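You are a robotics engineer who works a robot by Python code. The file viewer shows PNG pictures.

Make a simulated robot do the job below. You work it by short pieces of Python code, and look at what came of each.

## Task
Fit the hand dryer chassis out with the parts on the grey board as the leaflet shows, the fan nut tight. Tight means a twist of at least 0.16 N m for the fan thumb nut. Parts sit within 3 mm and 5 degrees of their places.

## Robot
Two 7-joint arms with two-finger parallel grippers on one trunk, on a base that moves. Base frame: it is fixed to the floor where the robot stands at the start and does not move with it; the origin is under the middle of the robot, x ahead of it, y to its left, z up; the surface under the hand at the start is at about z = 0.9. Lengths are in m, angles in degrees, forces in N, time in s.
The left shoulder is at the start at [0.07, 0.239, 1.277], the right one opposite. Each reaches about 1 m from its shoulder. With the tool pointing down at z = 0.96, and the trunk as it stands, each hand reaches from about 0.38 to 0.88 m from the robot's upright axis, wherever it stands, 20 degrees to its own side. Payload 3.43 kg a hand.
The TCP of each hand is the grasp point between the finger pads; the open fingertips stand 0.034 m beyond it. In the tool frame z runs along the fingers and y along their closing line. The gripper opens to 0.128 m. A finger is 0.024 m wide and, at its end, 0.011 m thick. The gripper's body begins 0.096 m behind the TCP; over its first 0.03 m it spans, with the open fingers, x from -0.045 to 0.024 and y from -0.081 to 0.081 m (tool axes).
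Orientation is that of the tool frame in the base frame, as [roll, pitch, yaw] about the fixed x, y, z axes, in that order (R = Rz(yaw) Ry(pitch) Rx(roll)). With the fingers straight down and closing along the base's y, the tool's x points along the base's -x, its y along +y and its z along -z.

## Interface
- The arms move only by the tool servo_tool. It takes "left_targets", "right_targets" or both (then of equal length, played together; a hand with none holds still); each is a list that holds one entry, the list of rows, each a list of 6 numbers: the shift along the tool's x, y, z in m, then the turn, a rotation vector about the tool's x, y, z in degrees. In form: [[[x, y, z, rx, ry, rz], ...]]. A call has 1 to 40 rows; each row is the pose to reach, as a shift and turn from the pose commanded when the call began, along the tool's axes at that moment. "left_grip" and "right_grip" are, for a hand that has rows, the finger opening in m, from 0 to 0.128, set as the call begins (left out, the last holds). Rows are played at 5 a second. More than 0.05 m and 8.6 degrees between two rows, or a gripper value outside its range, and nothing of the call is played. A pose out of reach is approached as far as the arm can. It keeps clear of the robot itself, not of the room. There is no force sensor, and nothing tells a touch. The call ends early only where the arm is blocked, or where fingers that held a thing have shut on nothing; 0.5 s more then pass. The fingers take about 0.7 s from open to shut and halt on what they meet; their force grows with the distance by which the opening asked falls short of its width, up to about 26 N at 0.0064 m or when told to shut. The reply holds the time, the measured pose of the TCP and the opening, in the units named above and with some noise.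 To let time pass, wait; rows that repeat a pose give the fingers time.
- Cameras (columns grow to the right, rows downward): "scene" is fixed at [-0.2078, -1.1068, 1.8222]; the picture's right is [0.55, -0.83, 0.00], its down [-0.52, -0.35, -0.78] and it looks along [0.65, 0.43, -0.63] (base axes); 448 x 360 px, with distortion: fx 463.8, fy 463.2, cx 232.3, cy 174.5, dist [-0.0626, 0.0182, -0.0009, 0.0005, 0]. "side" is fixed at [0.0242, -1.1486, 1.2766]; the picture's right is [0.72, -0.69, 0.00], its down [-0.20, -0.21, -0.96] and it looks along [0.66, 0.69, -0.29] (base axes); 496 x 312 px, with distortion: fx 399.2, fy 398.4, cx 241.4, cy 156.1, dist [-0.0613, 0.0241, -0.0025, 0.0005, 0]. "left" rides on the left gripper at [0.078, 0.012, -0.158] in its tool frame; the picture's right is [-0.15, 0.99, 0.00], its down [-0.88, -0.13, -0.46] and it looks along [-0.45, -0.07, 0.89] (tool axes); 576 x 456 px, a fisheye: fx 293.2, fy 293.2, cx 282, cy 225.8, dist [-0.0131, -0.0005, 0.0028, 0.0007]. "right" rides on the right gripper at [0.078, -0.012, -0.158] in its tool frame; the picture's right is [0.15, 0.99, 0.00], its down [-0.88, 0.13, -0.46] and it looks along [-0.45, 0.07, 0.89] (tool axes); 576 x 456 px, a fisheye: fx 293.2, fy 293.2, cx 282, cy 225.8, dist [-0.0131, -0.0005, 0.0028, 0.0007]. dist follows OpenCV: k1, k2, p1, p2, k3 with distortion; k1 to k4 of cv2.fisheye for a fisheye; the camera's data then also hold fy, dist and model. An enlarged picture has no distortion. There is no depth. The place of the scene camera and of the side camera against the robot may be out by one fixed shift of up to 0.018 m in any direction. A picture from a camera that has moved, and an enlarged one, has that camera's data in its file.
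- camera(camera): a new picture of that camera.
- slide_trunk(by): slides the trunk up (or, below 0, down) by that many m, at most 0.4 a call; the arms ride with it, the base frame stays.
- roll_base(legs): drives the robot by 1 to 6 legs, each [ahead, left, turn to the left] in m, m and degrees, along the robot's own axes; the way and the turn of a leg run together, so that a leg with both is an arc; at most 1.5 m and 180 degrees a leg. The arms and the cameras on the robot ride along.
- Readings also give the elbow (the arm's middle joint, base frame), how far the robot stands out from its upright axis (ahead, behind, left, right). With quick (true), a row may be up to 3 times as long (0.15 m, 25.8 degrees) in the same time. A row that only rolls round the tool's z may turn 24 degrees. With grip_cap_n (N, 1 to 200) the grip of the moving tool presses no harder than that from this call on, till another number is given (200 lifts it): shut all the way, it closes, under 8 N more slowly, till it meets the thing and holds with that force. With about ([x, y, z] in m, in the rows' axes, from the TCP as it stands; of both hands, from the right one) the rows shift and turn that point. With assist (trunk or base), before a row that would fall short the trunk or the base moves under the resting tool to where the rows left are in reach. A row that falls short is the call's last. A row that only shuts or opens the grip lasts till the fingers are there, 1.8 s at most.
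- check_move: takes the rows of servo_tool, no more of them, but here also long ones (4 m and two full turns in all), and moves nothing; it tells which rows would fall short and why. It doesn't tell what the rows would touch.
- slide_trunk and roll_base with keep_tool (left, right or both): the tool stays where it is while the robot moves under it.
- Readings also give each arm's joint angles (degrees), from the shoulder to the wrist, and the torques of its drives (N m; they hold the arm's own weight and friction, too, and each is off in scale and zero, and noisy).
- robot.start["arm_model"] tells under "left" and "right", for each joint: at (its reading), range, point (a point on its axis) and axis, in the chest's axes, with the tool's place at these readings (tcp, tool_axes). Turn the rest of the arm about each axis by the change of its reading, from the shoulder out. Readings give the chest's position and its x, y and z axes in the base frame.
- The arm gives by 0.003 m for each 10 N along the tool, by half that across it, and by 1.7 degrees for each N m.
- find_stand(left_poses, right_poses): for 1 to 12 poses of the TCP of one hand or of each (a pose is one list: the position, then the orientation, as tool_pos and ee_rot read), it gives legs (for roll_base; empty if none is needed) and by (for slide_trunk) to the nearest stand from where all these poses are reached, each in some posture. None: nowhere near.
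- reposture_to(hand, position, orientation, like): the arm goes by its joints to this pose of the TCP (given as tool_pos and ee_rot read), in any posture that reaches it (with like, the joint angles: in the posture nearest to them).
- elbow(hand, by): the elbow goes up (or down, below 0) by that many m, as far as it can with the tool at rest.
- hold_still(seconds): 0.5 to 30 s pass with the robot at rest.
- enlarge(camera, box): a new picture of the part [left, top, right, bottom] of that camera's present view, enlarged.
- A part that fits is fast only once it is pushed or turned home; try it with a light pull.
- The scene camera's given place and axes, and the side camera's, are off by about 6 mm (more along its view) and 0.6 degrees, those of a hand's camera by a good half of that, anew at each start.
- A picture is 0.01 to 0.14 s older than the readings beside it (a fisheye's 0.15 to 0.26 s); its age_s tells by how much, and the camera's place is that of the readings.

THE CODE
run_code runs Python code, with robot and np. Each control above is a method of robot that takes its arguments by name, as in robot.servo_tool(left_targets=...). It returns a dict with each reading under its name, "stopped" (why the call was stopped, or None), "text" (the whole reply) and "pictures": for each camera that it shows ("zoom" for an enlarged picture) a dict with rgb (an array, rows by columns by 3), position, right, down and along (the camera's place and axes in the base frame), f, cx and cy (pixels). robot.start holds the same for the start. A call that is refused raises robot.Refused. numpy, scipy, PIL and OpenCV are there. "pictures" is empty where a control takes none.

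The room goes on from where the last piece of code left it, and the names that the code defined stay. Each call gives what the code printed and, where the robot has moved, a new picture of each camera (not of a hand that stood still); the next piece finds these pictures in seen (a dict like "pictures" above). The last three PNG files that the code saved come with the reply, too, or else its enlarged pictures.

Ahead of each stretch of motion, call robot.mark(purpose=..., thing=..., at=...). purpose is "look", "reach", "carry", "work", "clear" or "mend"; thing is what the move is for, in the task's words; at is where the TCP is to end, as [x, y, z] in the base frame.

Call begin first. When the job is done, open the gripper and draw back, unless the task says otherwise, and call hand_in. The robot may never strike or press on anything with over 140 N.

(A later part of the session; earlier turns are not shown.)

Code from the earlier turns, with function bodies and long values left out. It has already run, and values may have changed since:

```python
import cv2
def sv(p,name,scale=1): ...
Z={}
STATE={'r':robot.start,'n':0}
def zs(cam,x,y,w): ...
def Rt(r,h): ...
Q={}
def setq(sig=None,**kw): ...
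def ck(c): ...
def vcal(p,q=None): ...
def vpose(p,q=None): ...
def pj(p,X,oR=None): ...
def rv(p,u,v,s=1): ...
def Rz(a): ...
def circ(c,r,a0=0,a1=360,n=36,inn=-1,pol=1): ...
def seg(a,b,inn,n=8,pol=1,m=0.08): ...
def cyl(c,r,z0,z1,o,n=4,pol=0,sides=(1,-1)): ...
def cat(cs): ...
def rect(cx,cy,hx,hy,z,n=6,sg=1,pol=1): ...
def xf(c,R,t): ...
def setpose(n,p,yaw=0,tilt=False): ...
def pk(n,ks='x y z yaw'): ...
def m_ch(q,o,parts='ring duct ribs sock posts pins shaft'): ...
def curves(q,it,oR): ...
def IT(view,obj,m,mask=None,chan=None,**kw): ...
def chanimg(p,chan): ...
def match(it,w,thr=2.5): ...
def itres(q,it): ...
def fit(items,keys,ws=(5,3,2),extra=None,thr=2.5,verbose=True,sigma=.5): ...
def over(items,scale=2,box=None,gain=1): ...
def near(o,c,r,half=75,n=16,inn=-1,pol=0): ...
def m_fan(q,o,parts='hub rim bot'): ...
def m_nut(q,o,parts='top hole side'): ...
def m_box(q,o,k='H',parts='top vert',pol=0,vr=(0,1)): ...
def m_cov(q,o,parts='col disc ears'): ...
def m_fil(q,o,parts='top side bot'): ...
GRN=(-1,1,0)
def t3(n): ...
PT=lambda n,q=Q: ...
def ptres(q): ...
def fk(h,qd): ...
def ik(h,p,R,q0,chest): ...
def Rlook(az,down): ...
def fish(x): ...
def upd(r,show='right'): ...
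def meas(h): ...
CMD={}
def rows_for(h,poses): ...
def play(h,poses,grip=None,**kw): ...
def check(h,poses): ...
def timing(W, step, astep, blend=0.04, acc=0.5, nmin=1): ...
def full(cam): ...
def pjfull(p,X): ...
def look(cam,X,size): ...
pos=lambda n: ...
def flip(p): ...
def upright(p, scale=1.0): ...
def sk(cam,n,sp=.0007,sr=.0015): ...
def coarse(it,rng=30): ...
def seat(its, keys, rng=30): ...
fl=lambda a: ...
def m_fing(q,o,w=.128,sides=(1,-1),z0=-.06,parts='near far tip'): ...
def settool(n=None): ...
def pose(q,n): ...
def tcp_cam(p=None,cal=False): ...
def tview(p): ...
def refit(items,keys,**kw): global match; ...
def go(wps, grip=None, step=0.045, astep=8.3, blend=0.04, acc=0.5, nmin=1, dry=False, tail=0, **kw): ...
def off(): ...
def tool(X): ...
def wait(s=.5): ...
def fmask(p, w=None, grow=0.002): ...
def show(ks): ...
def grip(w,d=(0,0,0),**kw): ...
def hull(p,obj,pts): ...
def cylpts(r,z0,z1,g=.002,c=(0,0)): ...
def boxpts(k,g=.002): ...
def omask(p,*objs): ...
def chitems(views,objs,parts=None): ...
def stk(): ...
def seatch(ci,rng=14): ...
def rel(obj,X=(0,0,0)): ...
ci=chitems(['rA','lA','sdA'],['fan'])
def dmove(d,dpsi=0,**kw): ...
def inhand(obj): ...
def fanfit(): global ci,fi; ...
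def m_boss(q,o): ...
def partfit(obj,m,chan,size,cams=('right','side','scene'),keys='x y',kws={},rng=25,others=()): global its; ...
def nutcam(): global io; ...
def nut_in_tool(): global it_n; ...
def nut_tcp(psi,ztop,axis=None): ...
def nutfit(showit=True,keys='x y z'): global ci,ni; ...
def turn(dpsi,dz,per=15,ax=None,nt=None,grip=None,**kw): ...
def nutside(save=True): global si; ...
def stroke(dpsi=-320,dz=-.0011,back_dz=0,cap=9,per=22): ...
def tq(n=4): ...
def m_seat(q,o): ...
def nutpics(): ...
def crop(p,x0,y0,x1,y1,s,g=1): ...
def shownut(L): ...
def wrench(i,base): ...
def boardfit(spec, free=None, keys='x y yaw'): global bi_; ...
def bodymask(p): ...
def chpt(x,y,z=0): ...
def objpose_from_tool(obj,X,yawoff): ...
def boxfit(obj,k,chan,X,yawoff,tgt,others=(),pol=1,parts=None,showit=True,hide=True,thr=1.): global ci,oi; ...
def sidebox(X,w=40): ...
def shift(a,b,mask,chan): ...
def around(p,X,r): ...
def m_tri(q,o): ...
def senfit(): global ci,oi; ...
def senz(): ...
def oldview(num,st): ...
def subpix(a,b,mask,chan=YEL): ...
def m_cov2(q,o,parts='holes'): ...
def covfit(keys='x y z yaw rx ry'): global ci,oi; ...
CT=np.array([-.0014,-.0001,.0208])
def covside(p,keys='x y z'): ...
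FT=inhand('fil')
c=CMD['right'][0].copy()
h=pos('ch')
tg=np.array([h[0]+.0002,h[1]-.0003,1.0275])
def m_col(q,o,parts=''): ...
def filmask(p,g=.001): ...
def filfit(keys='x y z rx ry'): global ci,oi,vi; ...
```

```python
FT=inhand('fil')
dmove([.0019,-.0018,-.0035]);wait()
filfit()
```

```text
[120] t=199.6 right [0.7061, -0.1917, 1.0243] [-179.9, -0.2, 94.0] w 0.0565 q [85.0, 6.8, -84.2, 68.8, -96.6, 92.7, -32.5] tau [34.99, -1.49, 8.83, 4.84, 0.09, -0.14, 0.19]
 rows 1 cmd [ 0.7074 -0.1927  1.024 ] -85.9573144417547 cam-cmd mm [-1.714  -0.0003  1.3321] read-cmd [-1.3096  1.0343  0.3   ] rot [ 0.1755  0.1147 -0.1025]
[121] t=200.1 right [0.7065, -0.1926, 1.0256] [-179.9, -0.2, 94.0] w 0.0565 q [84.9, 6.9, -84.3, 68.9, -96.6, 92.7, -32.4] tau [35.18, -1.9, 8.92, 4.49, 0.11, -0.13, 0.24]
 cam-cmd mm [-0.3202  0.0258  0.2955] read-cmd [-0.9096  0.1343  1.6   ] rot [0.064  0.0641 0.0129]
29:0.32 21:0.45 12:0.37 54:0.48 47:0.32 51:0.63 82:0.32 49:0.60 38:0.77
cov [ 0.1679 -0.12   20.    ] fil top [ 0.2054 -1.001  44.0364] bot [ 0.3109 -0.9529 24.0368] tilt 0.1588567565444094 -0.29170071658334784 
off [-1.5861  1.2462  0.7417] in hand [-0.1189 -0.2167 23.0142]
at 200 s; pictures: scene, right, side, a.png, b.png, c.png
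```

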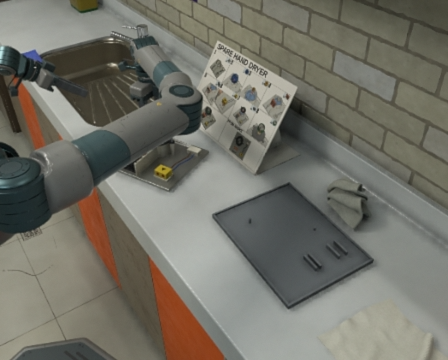

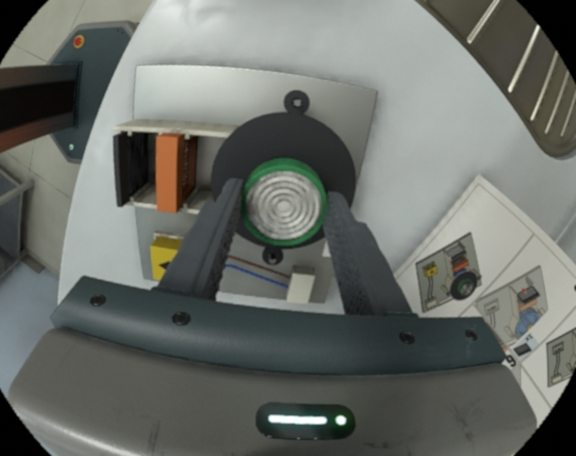

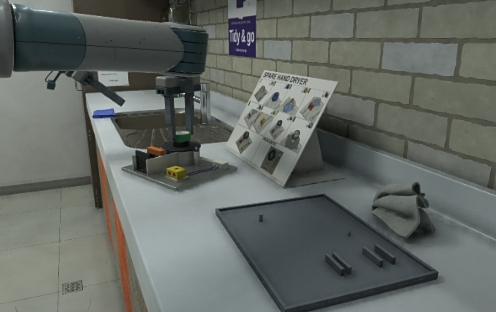

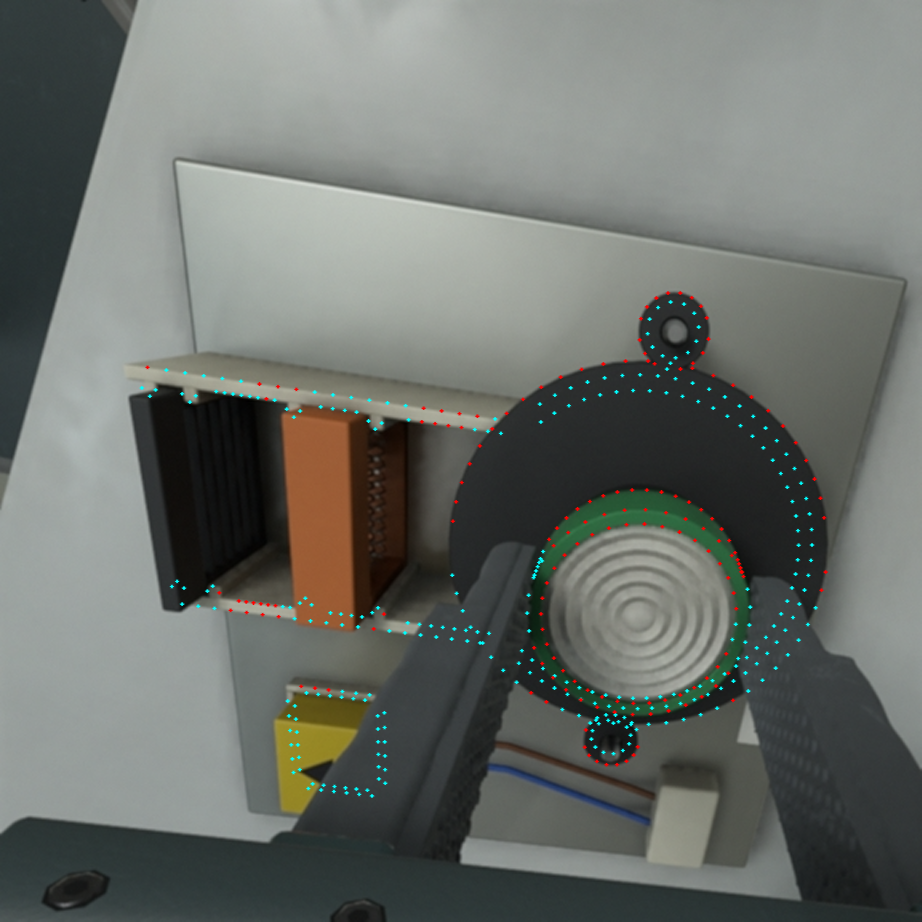

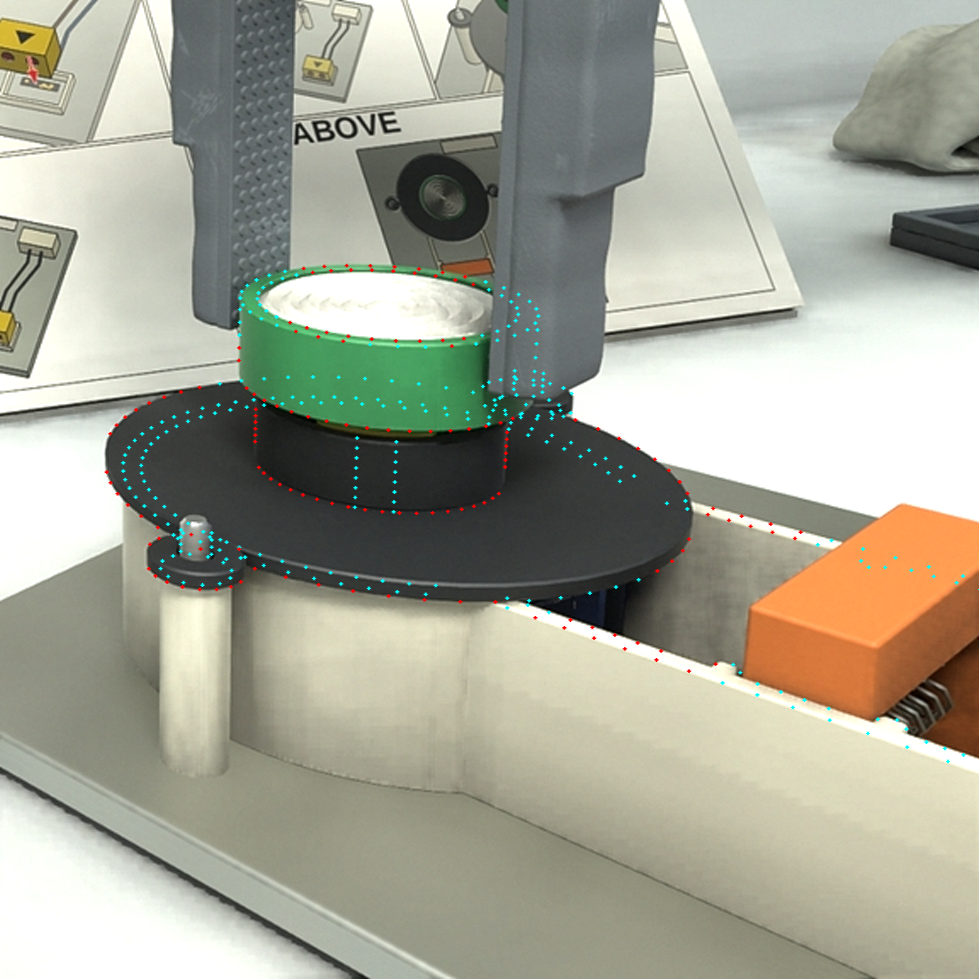

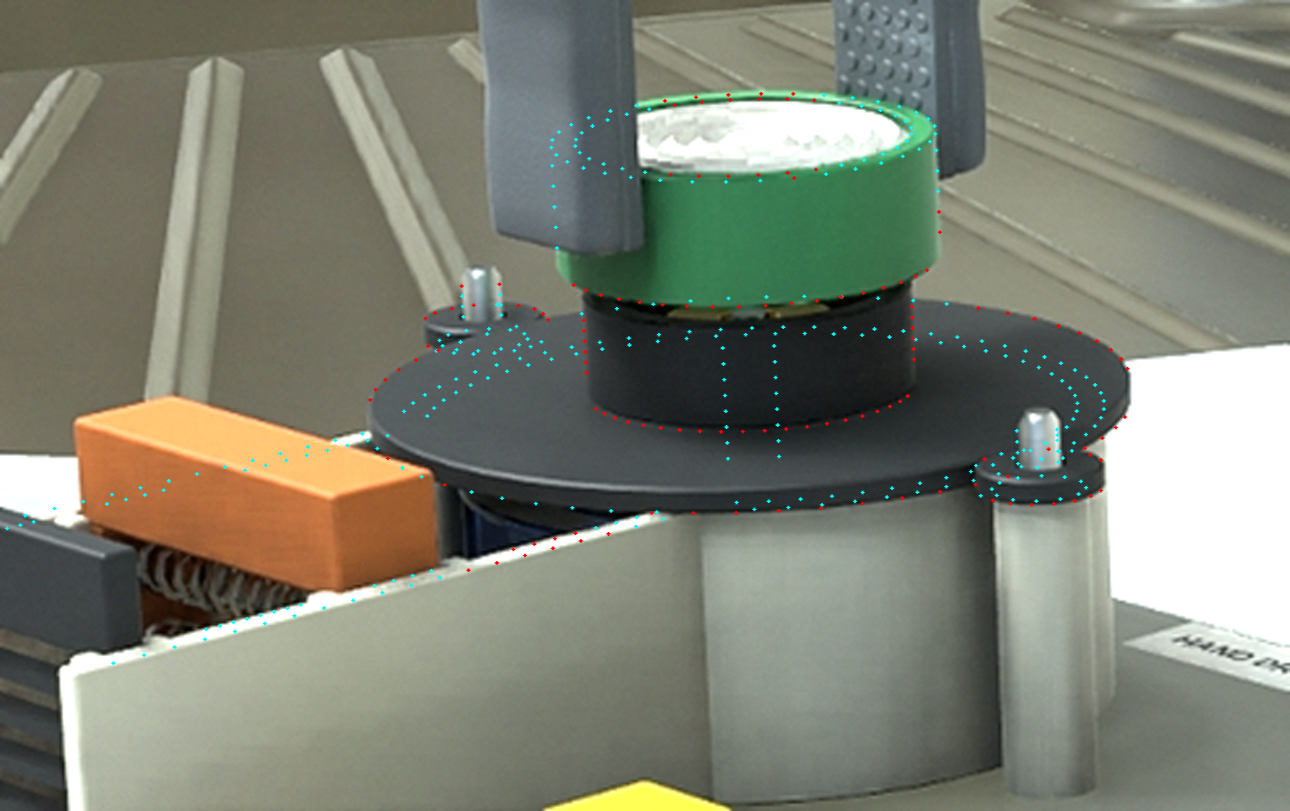

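```python
h=pos('ch')
Z['lB']=look('left',h+[0,0,.022],.075);Z['sdB']=look('side',h+[0,0,.022],.1)
a=IT('lB','cov',m_col,mask=filmask(Z['lB']));b=IT('sdB','cov',m_col,mask=filmask(Z['sdB']))
c=IT('lB','fil',m_fil,chan=GRN,mask=fmask(Z['lB'],grow=0));d=IT('sdB','fil',m_fil,chan=GRN,mask=fmask(Z['sdB'],grow=0))
sv(flip(over([a,c],2.2,gain=2.2)),'a.png');sv(over([b,d],3,gain=2.2),'b.png');print(Q['cro'],Q['Fo'],Z['lB']['position'])
```

```text
0.024920263167547 0.028998418848747202 [0.4784 0.1415 1.1318]
at 200 s; pictures: a.png, b.png
```

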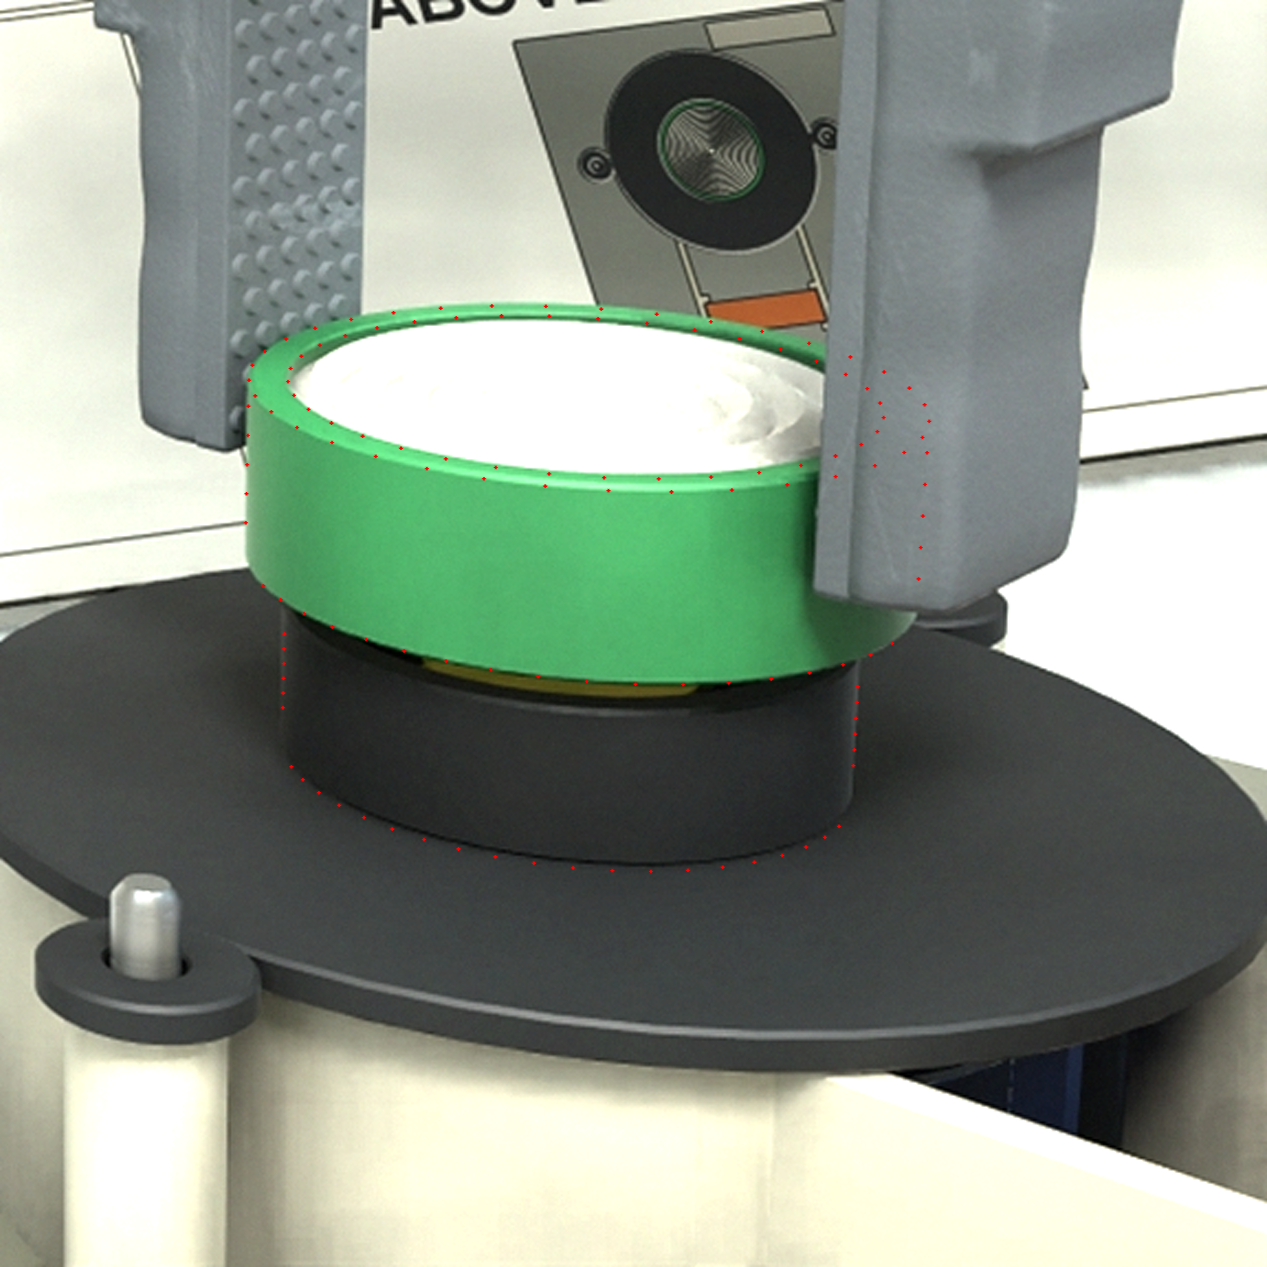

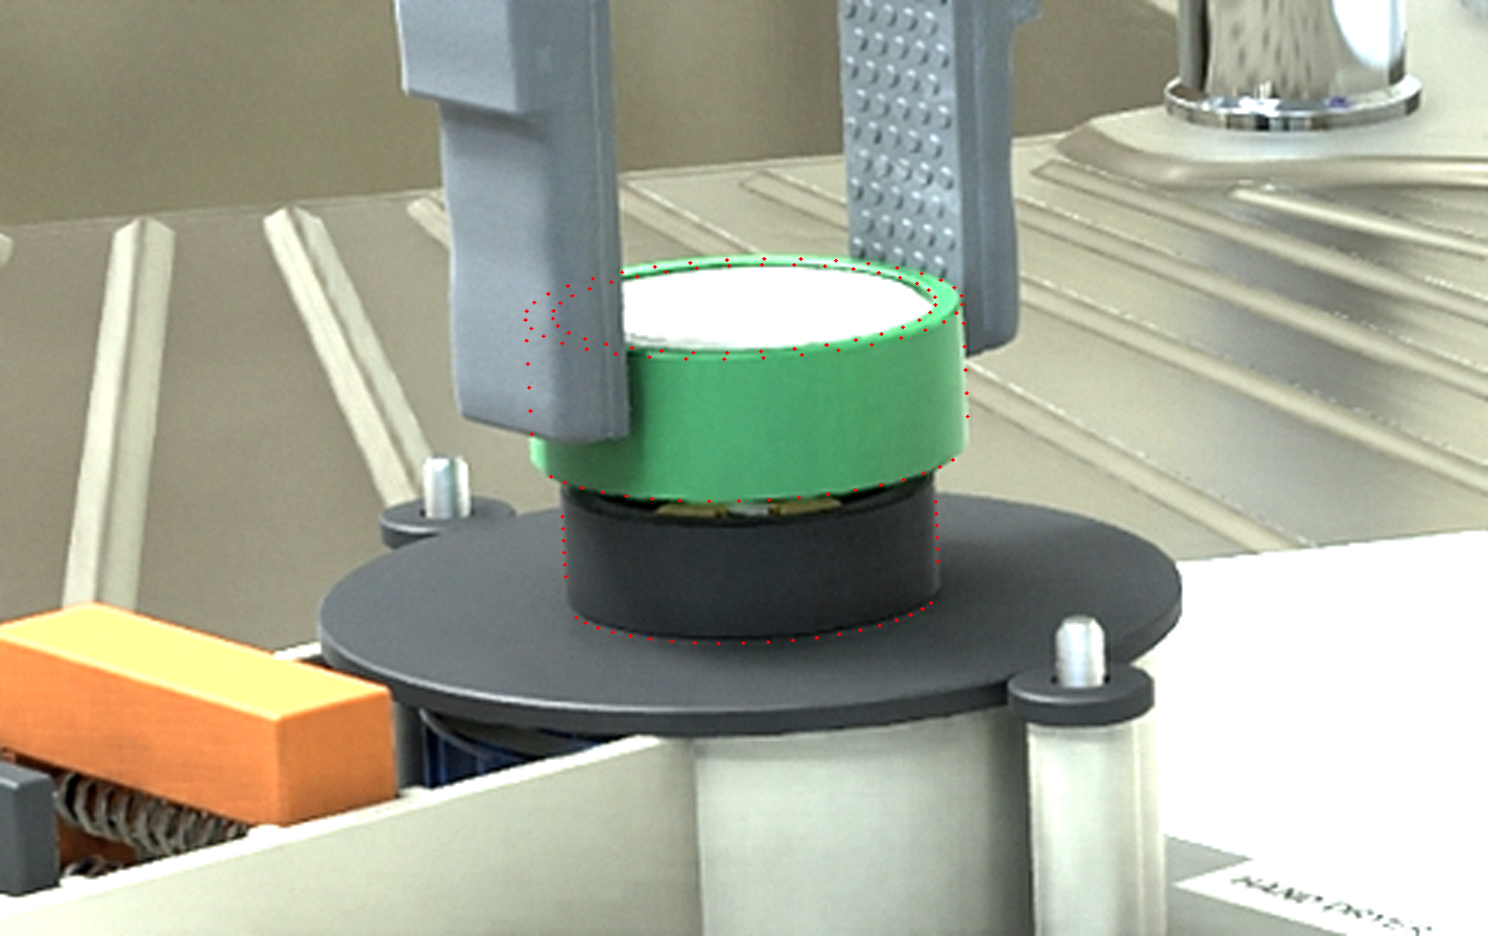

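```python
FT=inhand('fil');base=[118,119,120,121]
zseat=CMD['right'][0][2]-(rel('fil')[2]-.024);print(zseat)
dmove([0,.0005,-.009],step=.003);wait()
print(wrench(STATE['n'],base))
filfit()
```

```text
1.003963565511771
[122] t=201.6 right [0.7061, -0.1917, 1.015] [-179.9, -0.2, 94.0] w 0.0565 q [84.2, 6.7, -84.6, 68.7, -97.1, 92.0, -32.4] tau [34.82, -2.2, 8.68, 5.03, 0.14, -0.28, 0.2]
 rows 5 cmd [ 0.7074 -0.1922  1.015 ] -85.9573144417547 cam-cmd mm [-0.7375  0.3062  0.2654] read-cmd [-1.3096  0.5343 -0.    ] rot [0.0943 0.0288 0.0019]
[123] t=202.1 right [0.7061, -0.1918, 1.0151] [-179.9, -0.2, 94.0] w 0.0565 q [84.2, 6.8, -84.6, 68.8, -97.1, 92.0, -32.5] tau [35.54, -2.12, 8.77, 4.7, 0.19, -0.15, 0.26]
 cam-cmd mm [-0.7123  0.254   0.2451] read-cmd [-1.3096  0.4343  0.1   ] rot [0.1095 0.0293 0.0218]
[-0.2898  0.0732  0.1956]
27:0.39 21:0.45 11:0.30 65:0.49 45:0.34 45:0.50 81:0.27 53:0.54 41:0.68
cov [ 0.2457 -0.1102 20.    ] fil top [-0.249   0.6087 34.1417] bot [-0.1692  0.6892 14.1421] tilt 0.24606187591582424 -0.21178276431564114 
off [-2.1619  2.3161 -0.1135] in hand [-0.1509 -0.197  23.0535]
at 202 s; pictures: scene, right, side, a.png, b.png, c.png
```

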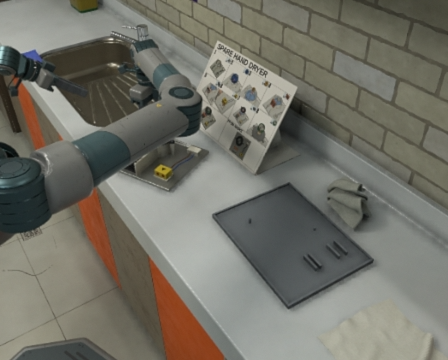

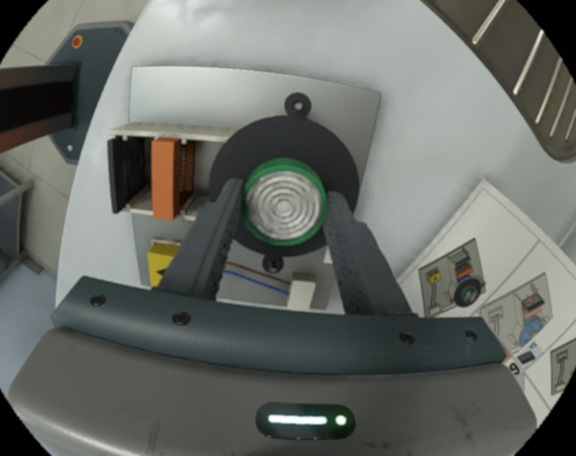

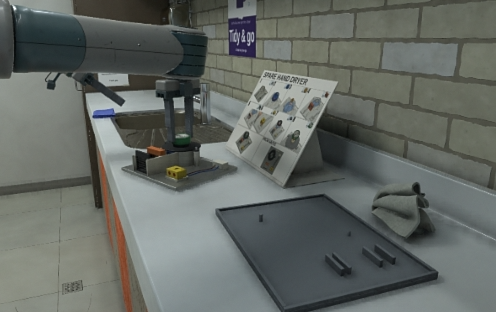

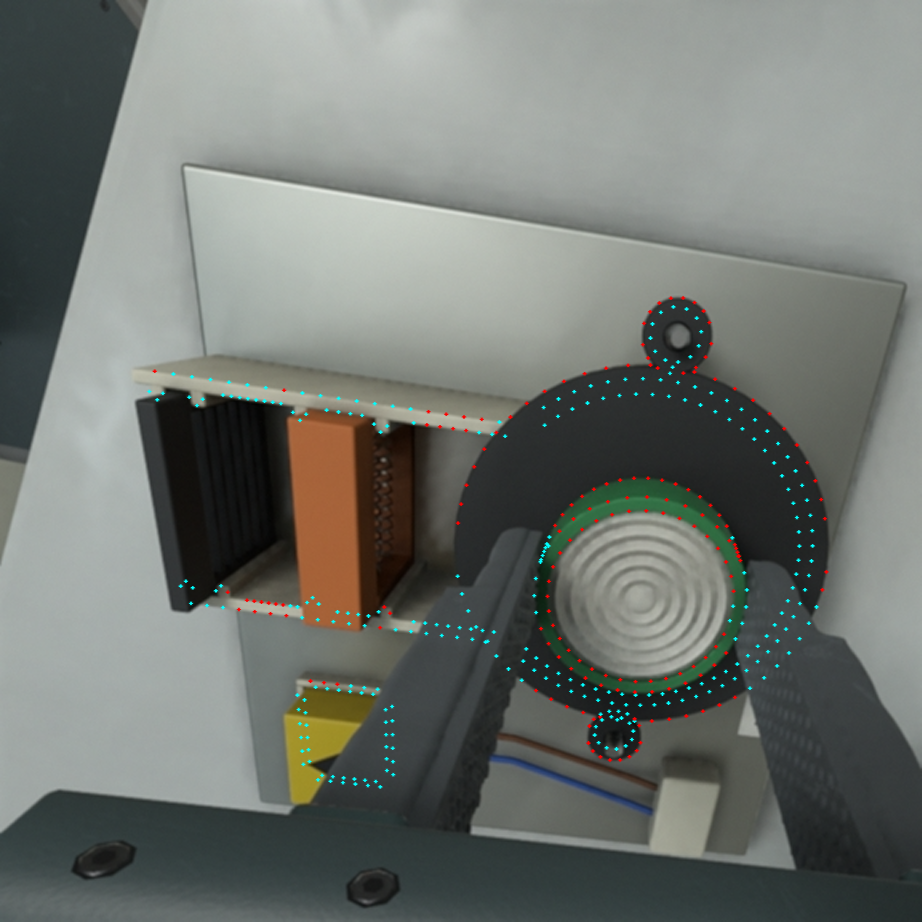

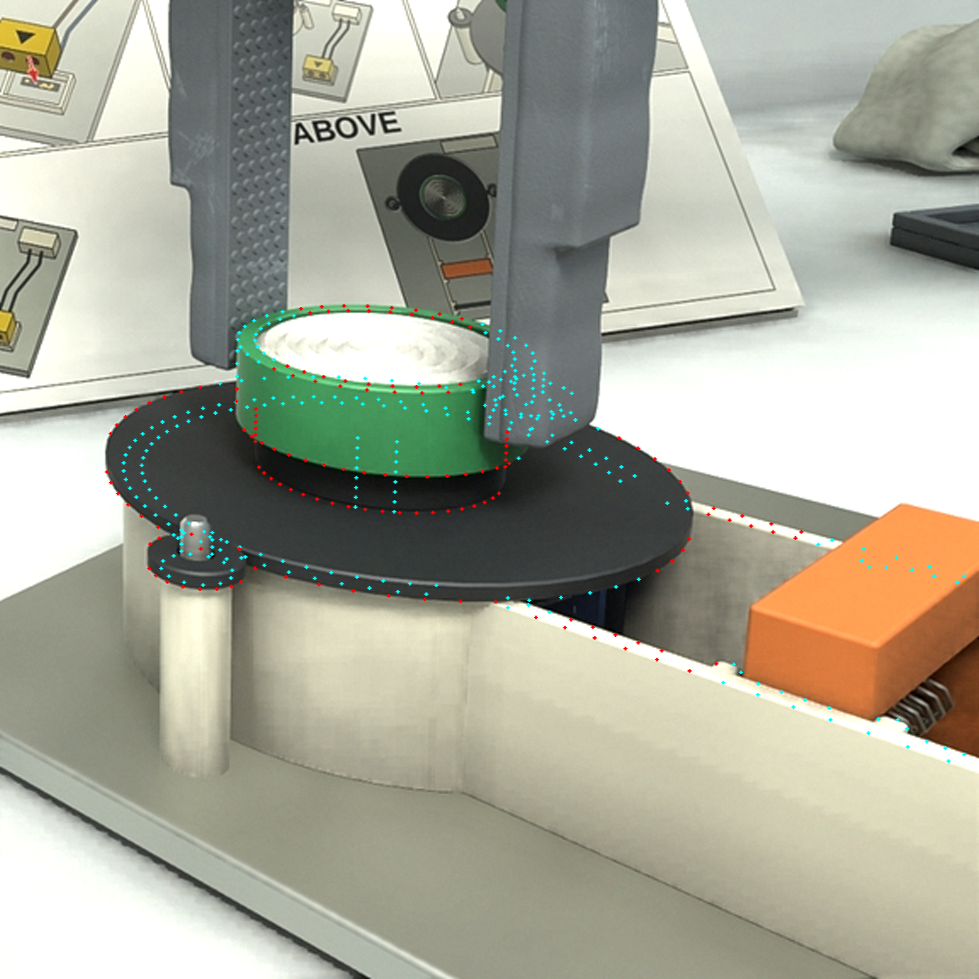

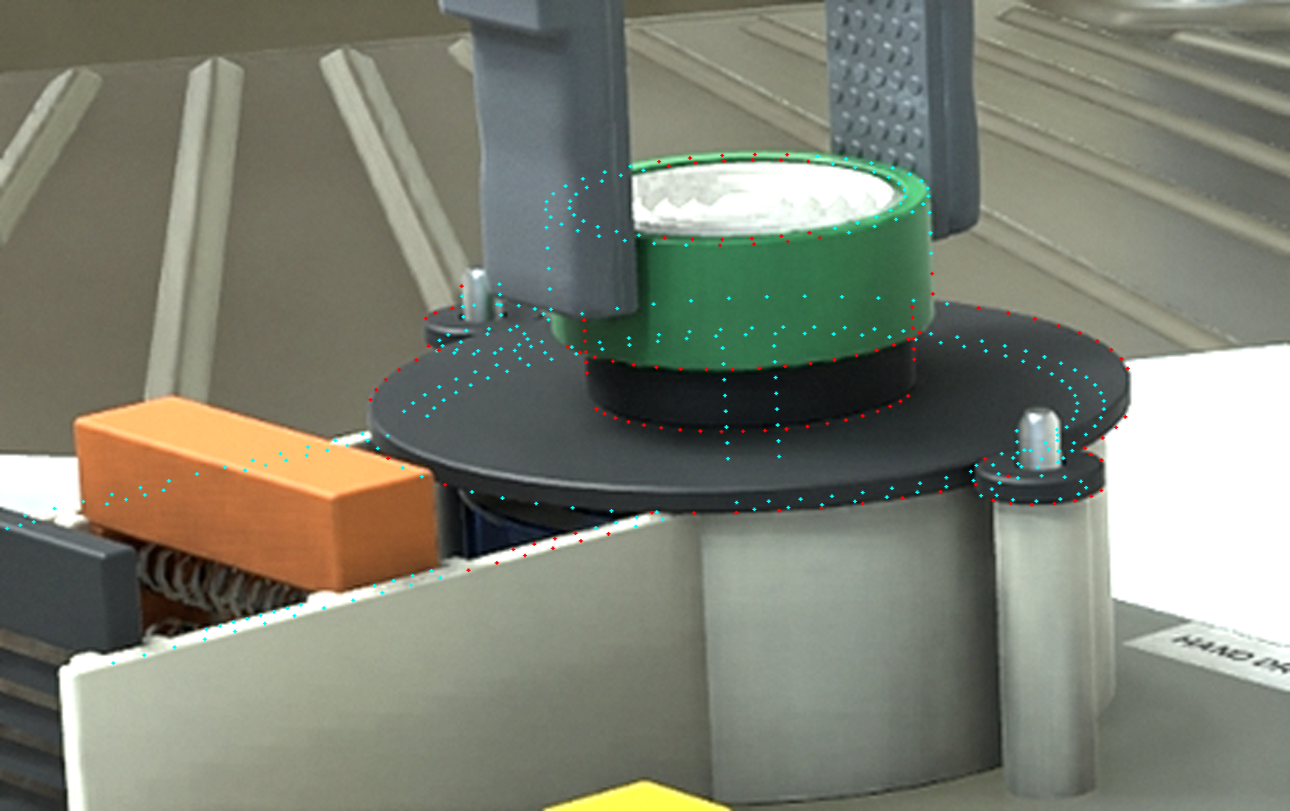

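```python
FT=inhand('fil');base=[119,120,121,122,123]
zseat=CMD['right'][0][2]-(rel('fil')[2]-.024);print(zseat)
c=CMD['right'][0]+[.0002,-.0003,0]
robot.mark(purpose='work',thing='filter',at=fl([h[0],h[1],zseat]))
go([[c[0],c[1],zseat-.011]],step=.003);wait()
print(wrench(STATE['n'],base))
filfit();sb=sidebox(pos('fil')-[0,0,.01],40);A=sb();AL=look('left',h+[0,0,.015],.075)
```

```text
1.0048582501247616
[124] t=204.2 right [0.7065, -0.1921, 1.006] [179.8, -0.1, 94.3] w 0.0563 q [83.4, 6.5, -85.0, 67.8, -97.7, 91.0, -33.4] tau [20.08, -1.99, 3.42, 3.12, 0.02, -0.45, 0.38]
 rows 9 cmd [ 0.7076 -0.1925  0.9939] -85.9573144417547 cam-cmd mm [-1.8876  0.2518 10.9973] read-cmd [-1.1096  0.4343 12.1417] rot [ 0.2268 -0.189   0.2638]
[125] t=204.7 right [0.7065, -0.1921, 1.006] [179.8, -0.1, 94.2] w 0.0557 q [83.4, 6.5, -85.0, 67.8, -97.7, 91.1, -33.3] tau [19.91, -2.13, 3.26, 3.34, -0.05, -0.54, 0.35]
 cam-cmd mm [-1.8968  0.2187 11.0009] read-cmd [-1.1096  0.4343 12.1417] rot [ 0.2243 -0.1907  0.1783]
[  1.2327   1.4535 -21.0328]
28:0.36 22:0.49 11:0.35 65:0.54 42:0.20 43:0.48 74:0.34 44:0.54 31:0.77
cov [ 0.2078 -0.1431 20.    ] fil top [ 0.1258 -0.0695 30.0914] bot [ 0.1358 -0.049  10.0914] tilt 0.060547041935924854 -0.02469036971336227 
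off [-2.1114  2.5468 11.1842] in hand [-0.7566 -0.1504 17.257 ]
at 205 s; pictures: scene, right, side, a.png, b.png, c.png
```

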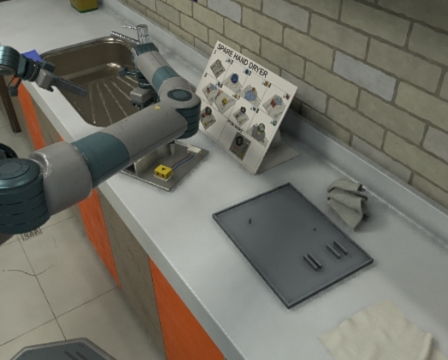

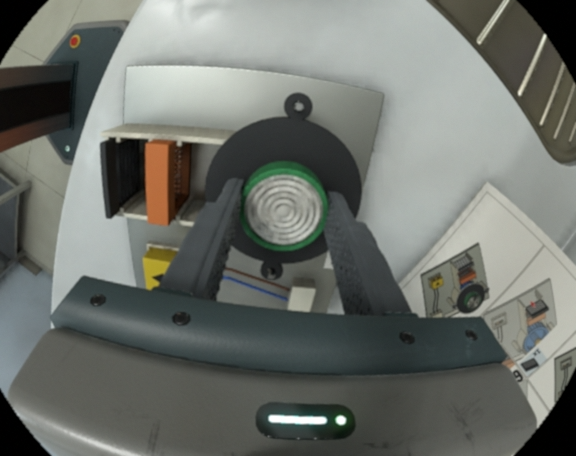

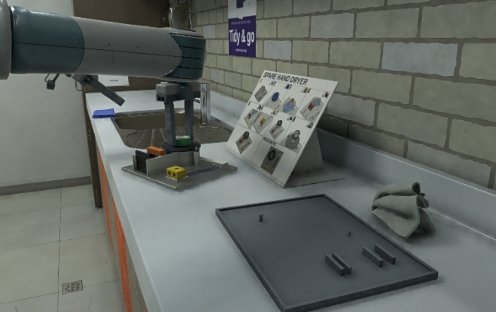

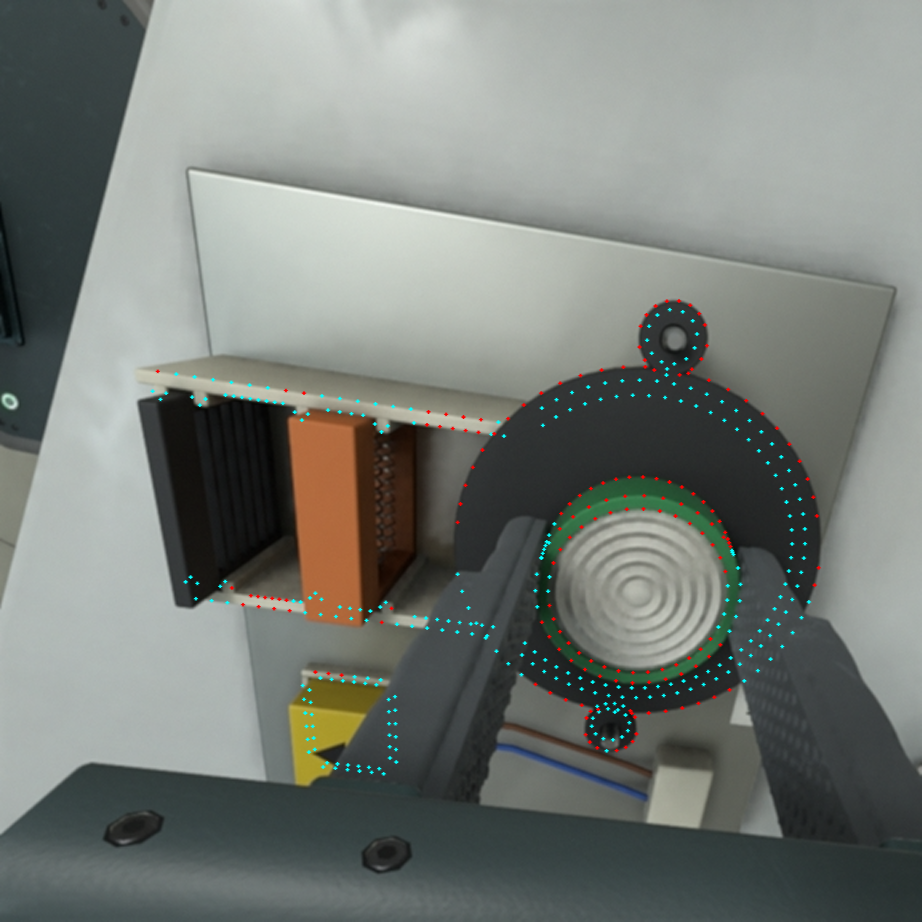

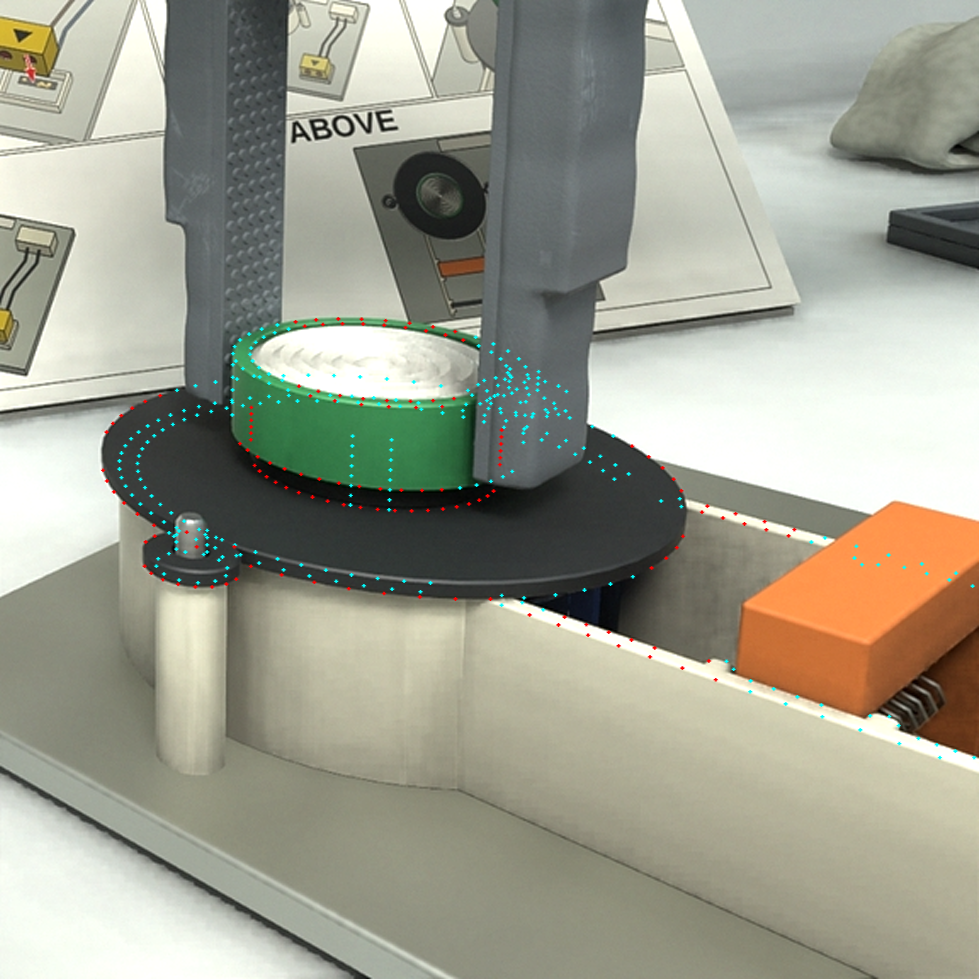

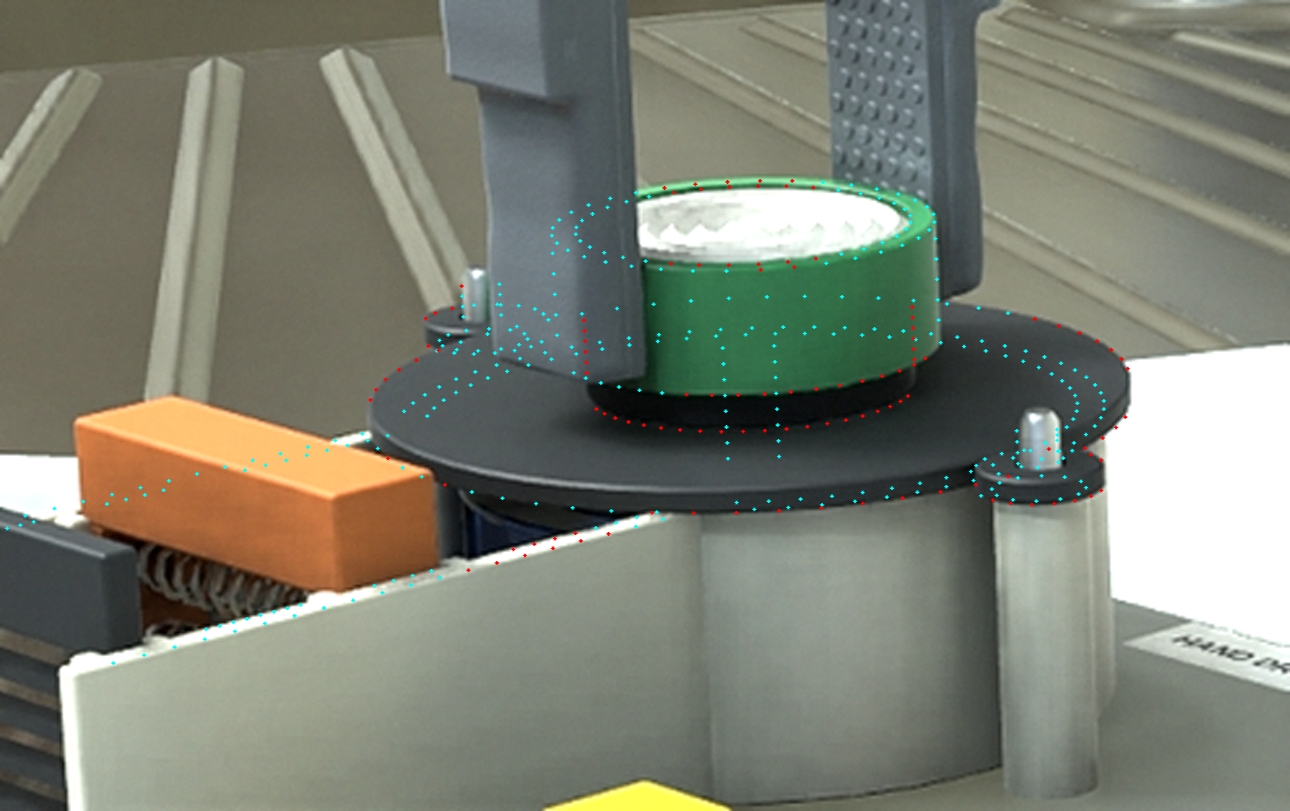

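```python
p1=zs('right',455,285,110);p2=zs('side',280,125,130);p3=zs('side',292,140,50)
sv(np.rot90(p1['rgb'],0),'a.png',2);sv(p2['rgb'],'b.png',3);sv(p3['rgb'],'c.png',3)
```

```text
at 205 s; pictures: a.png, b.png, c.png
```

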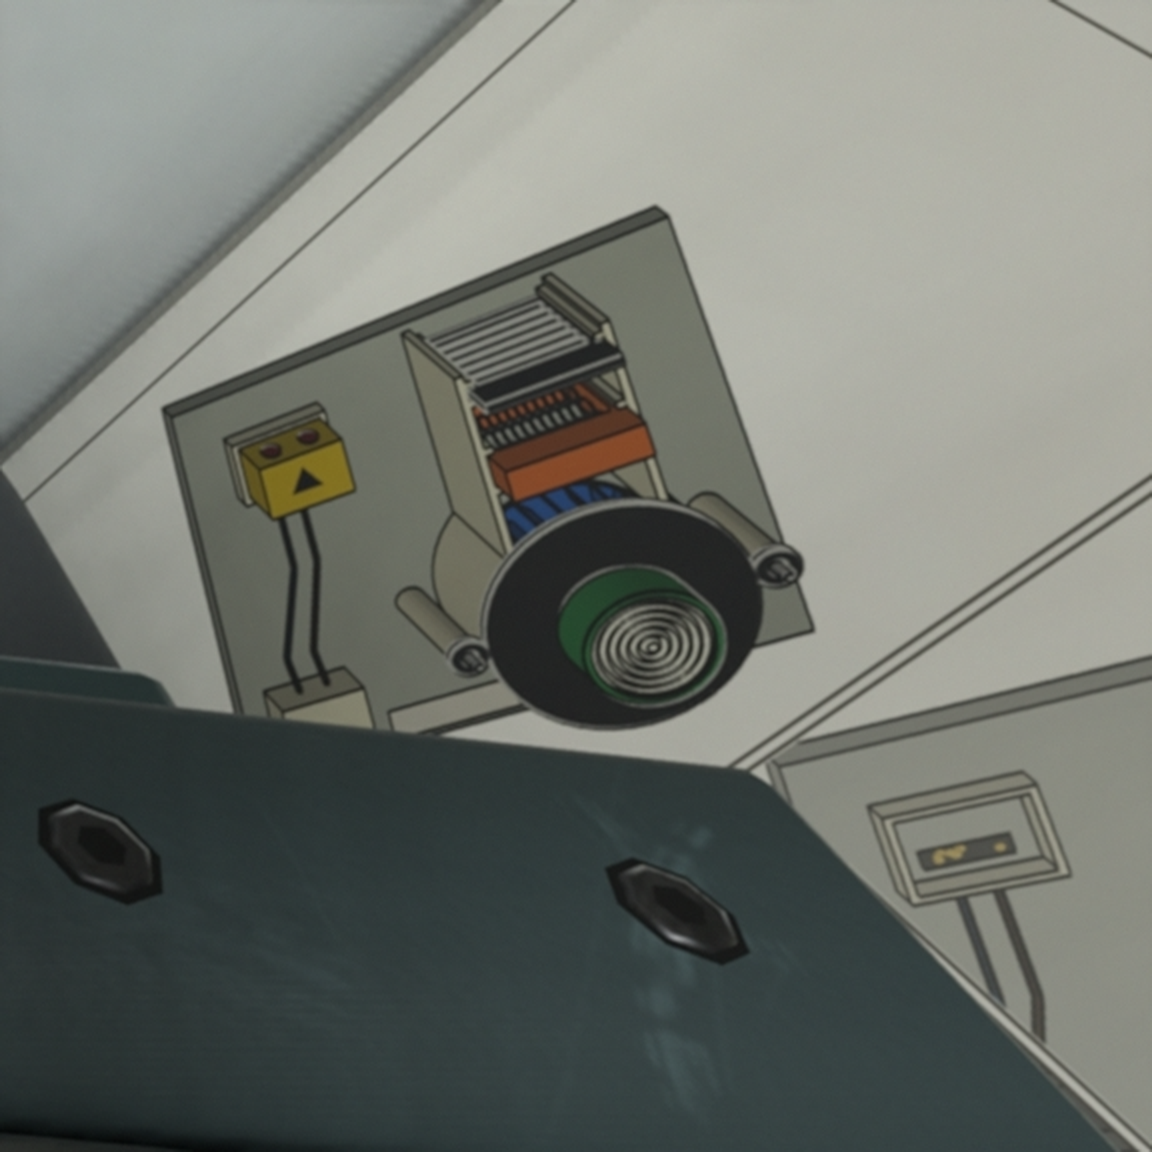

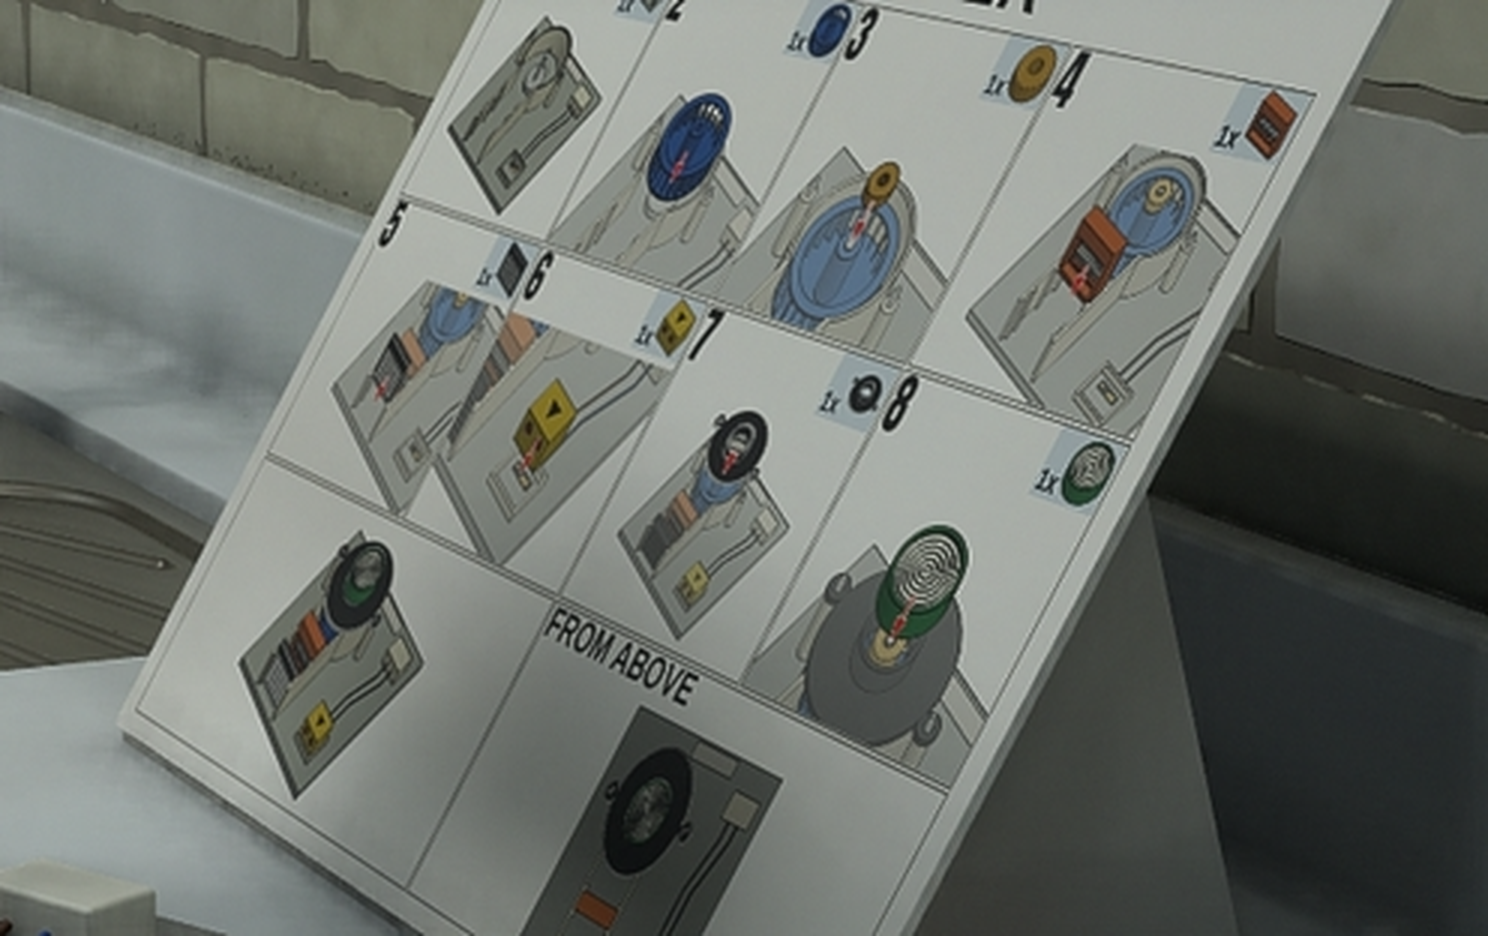

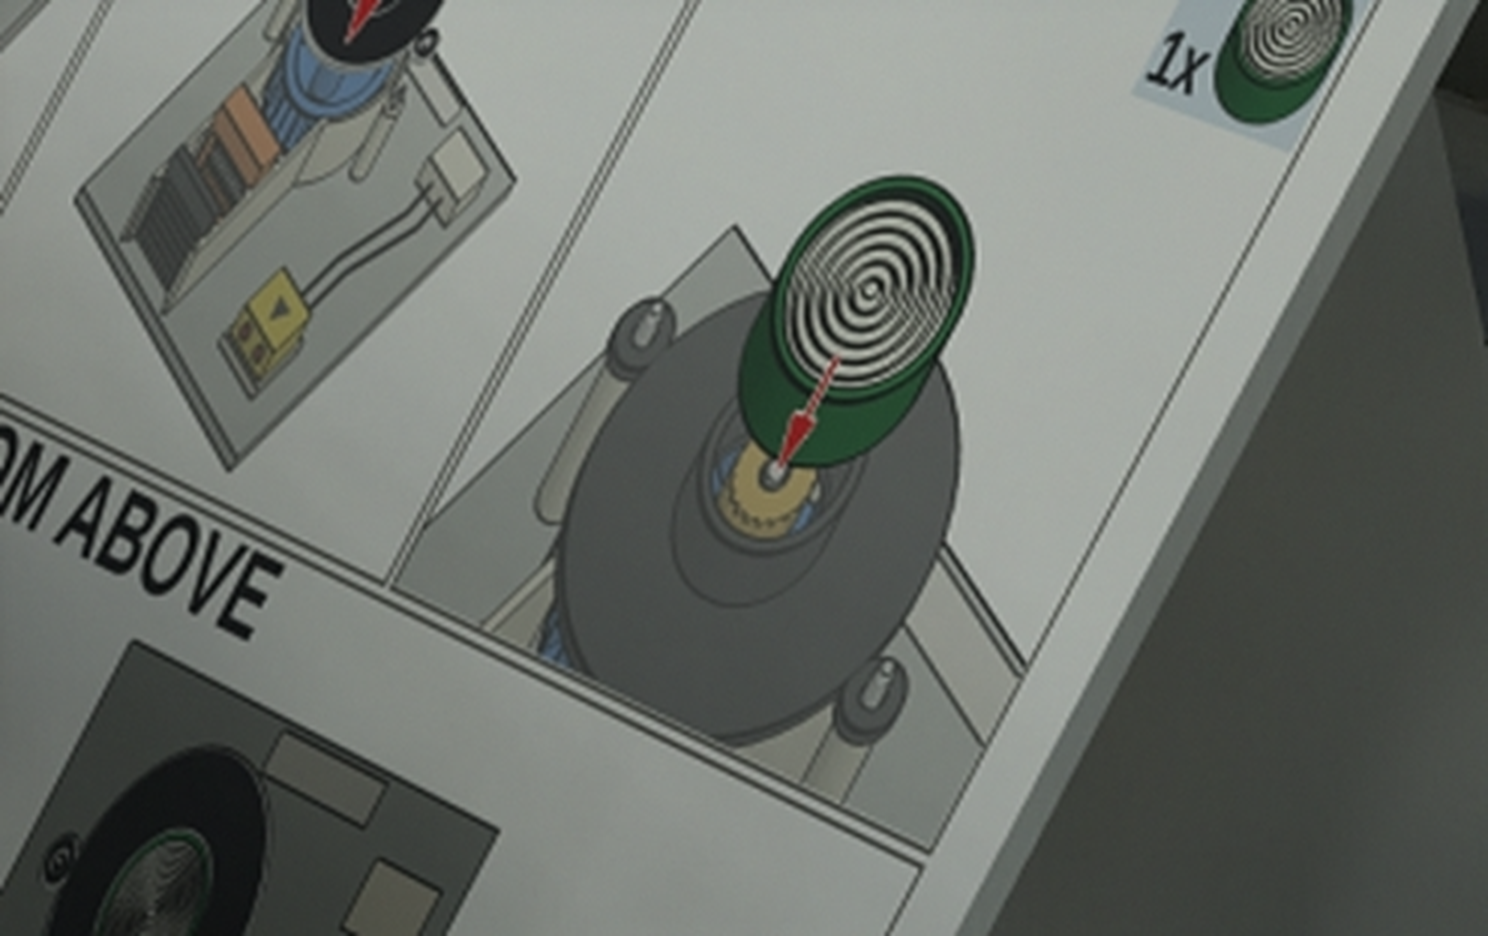

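```python
p1=zs('right',460,290,40);sv(np.clip(p1['rgb']*1.6,0,255).astype(np.uint8),'a.png',2)
```

```text
at 205 s; pictures: a.png
```

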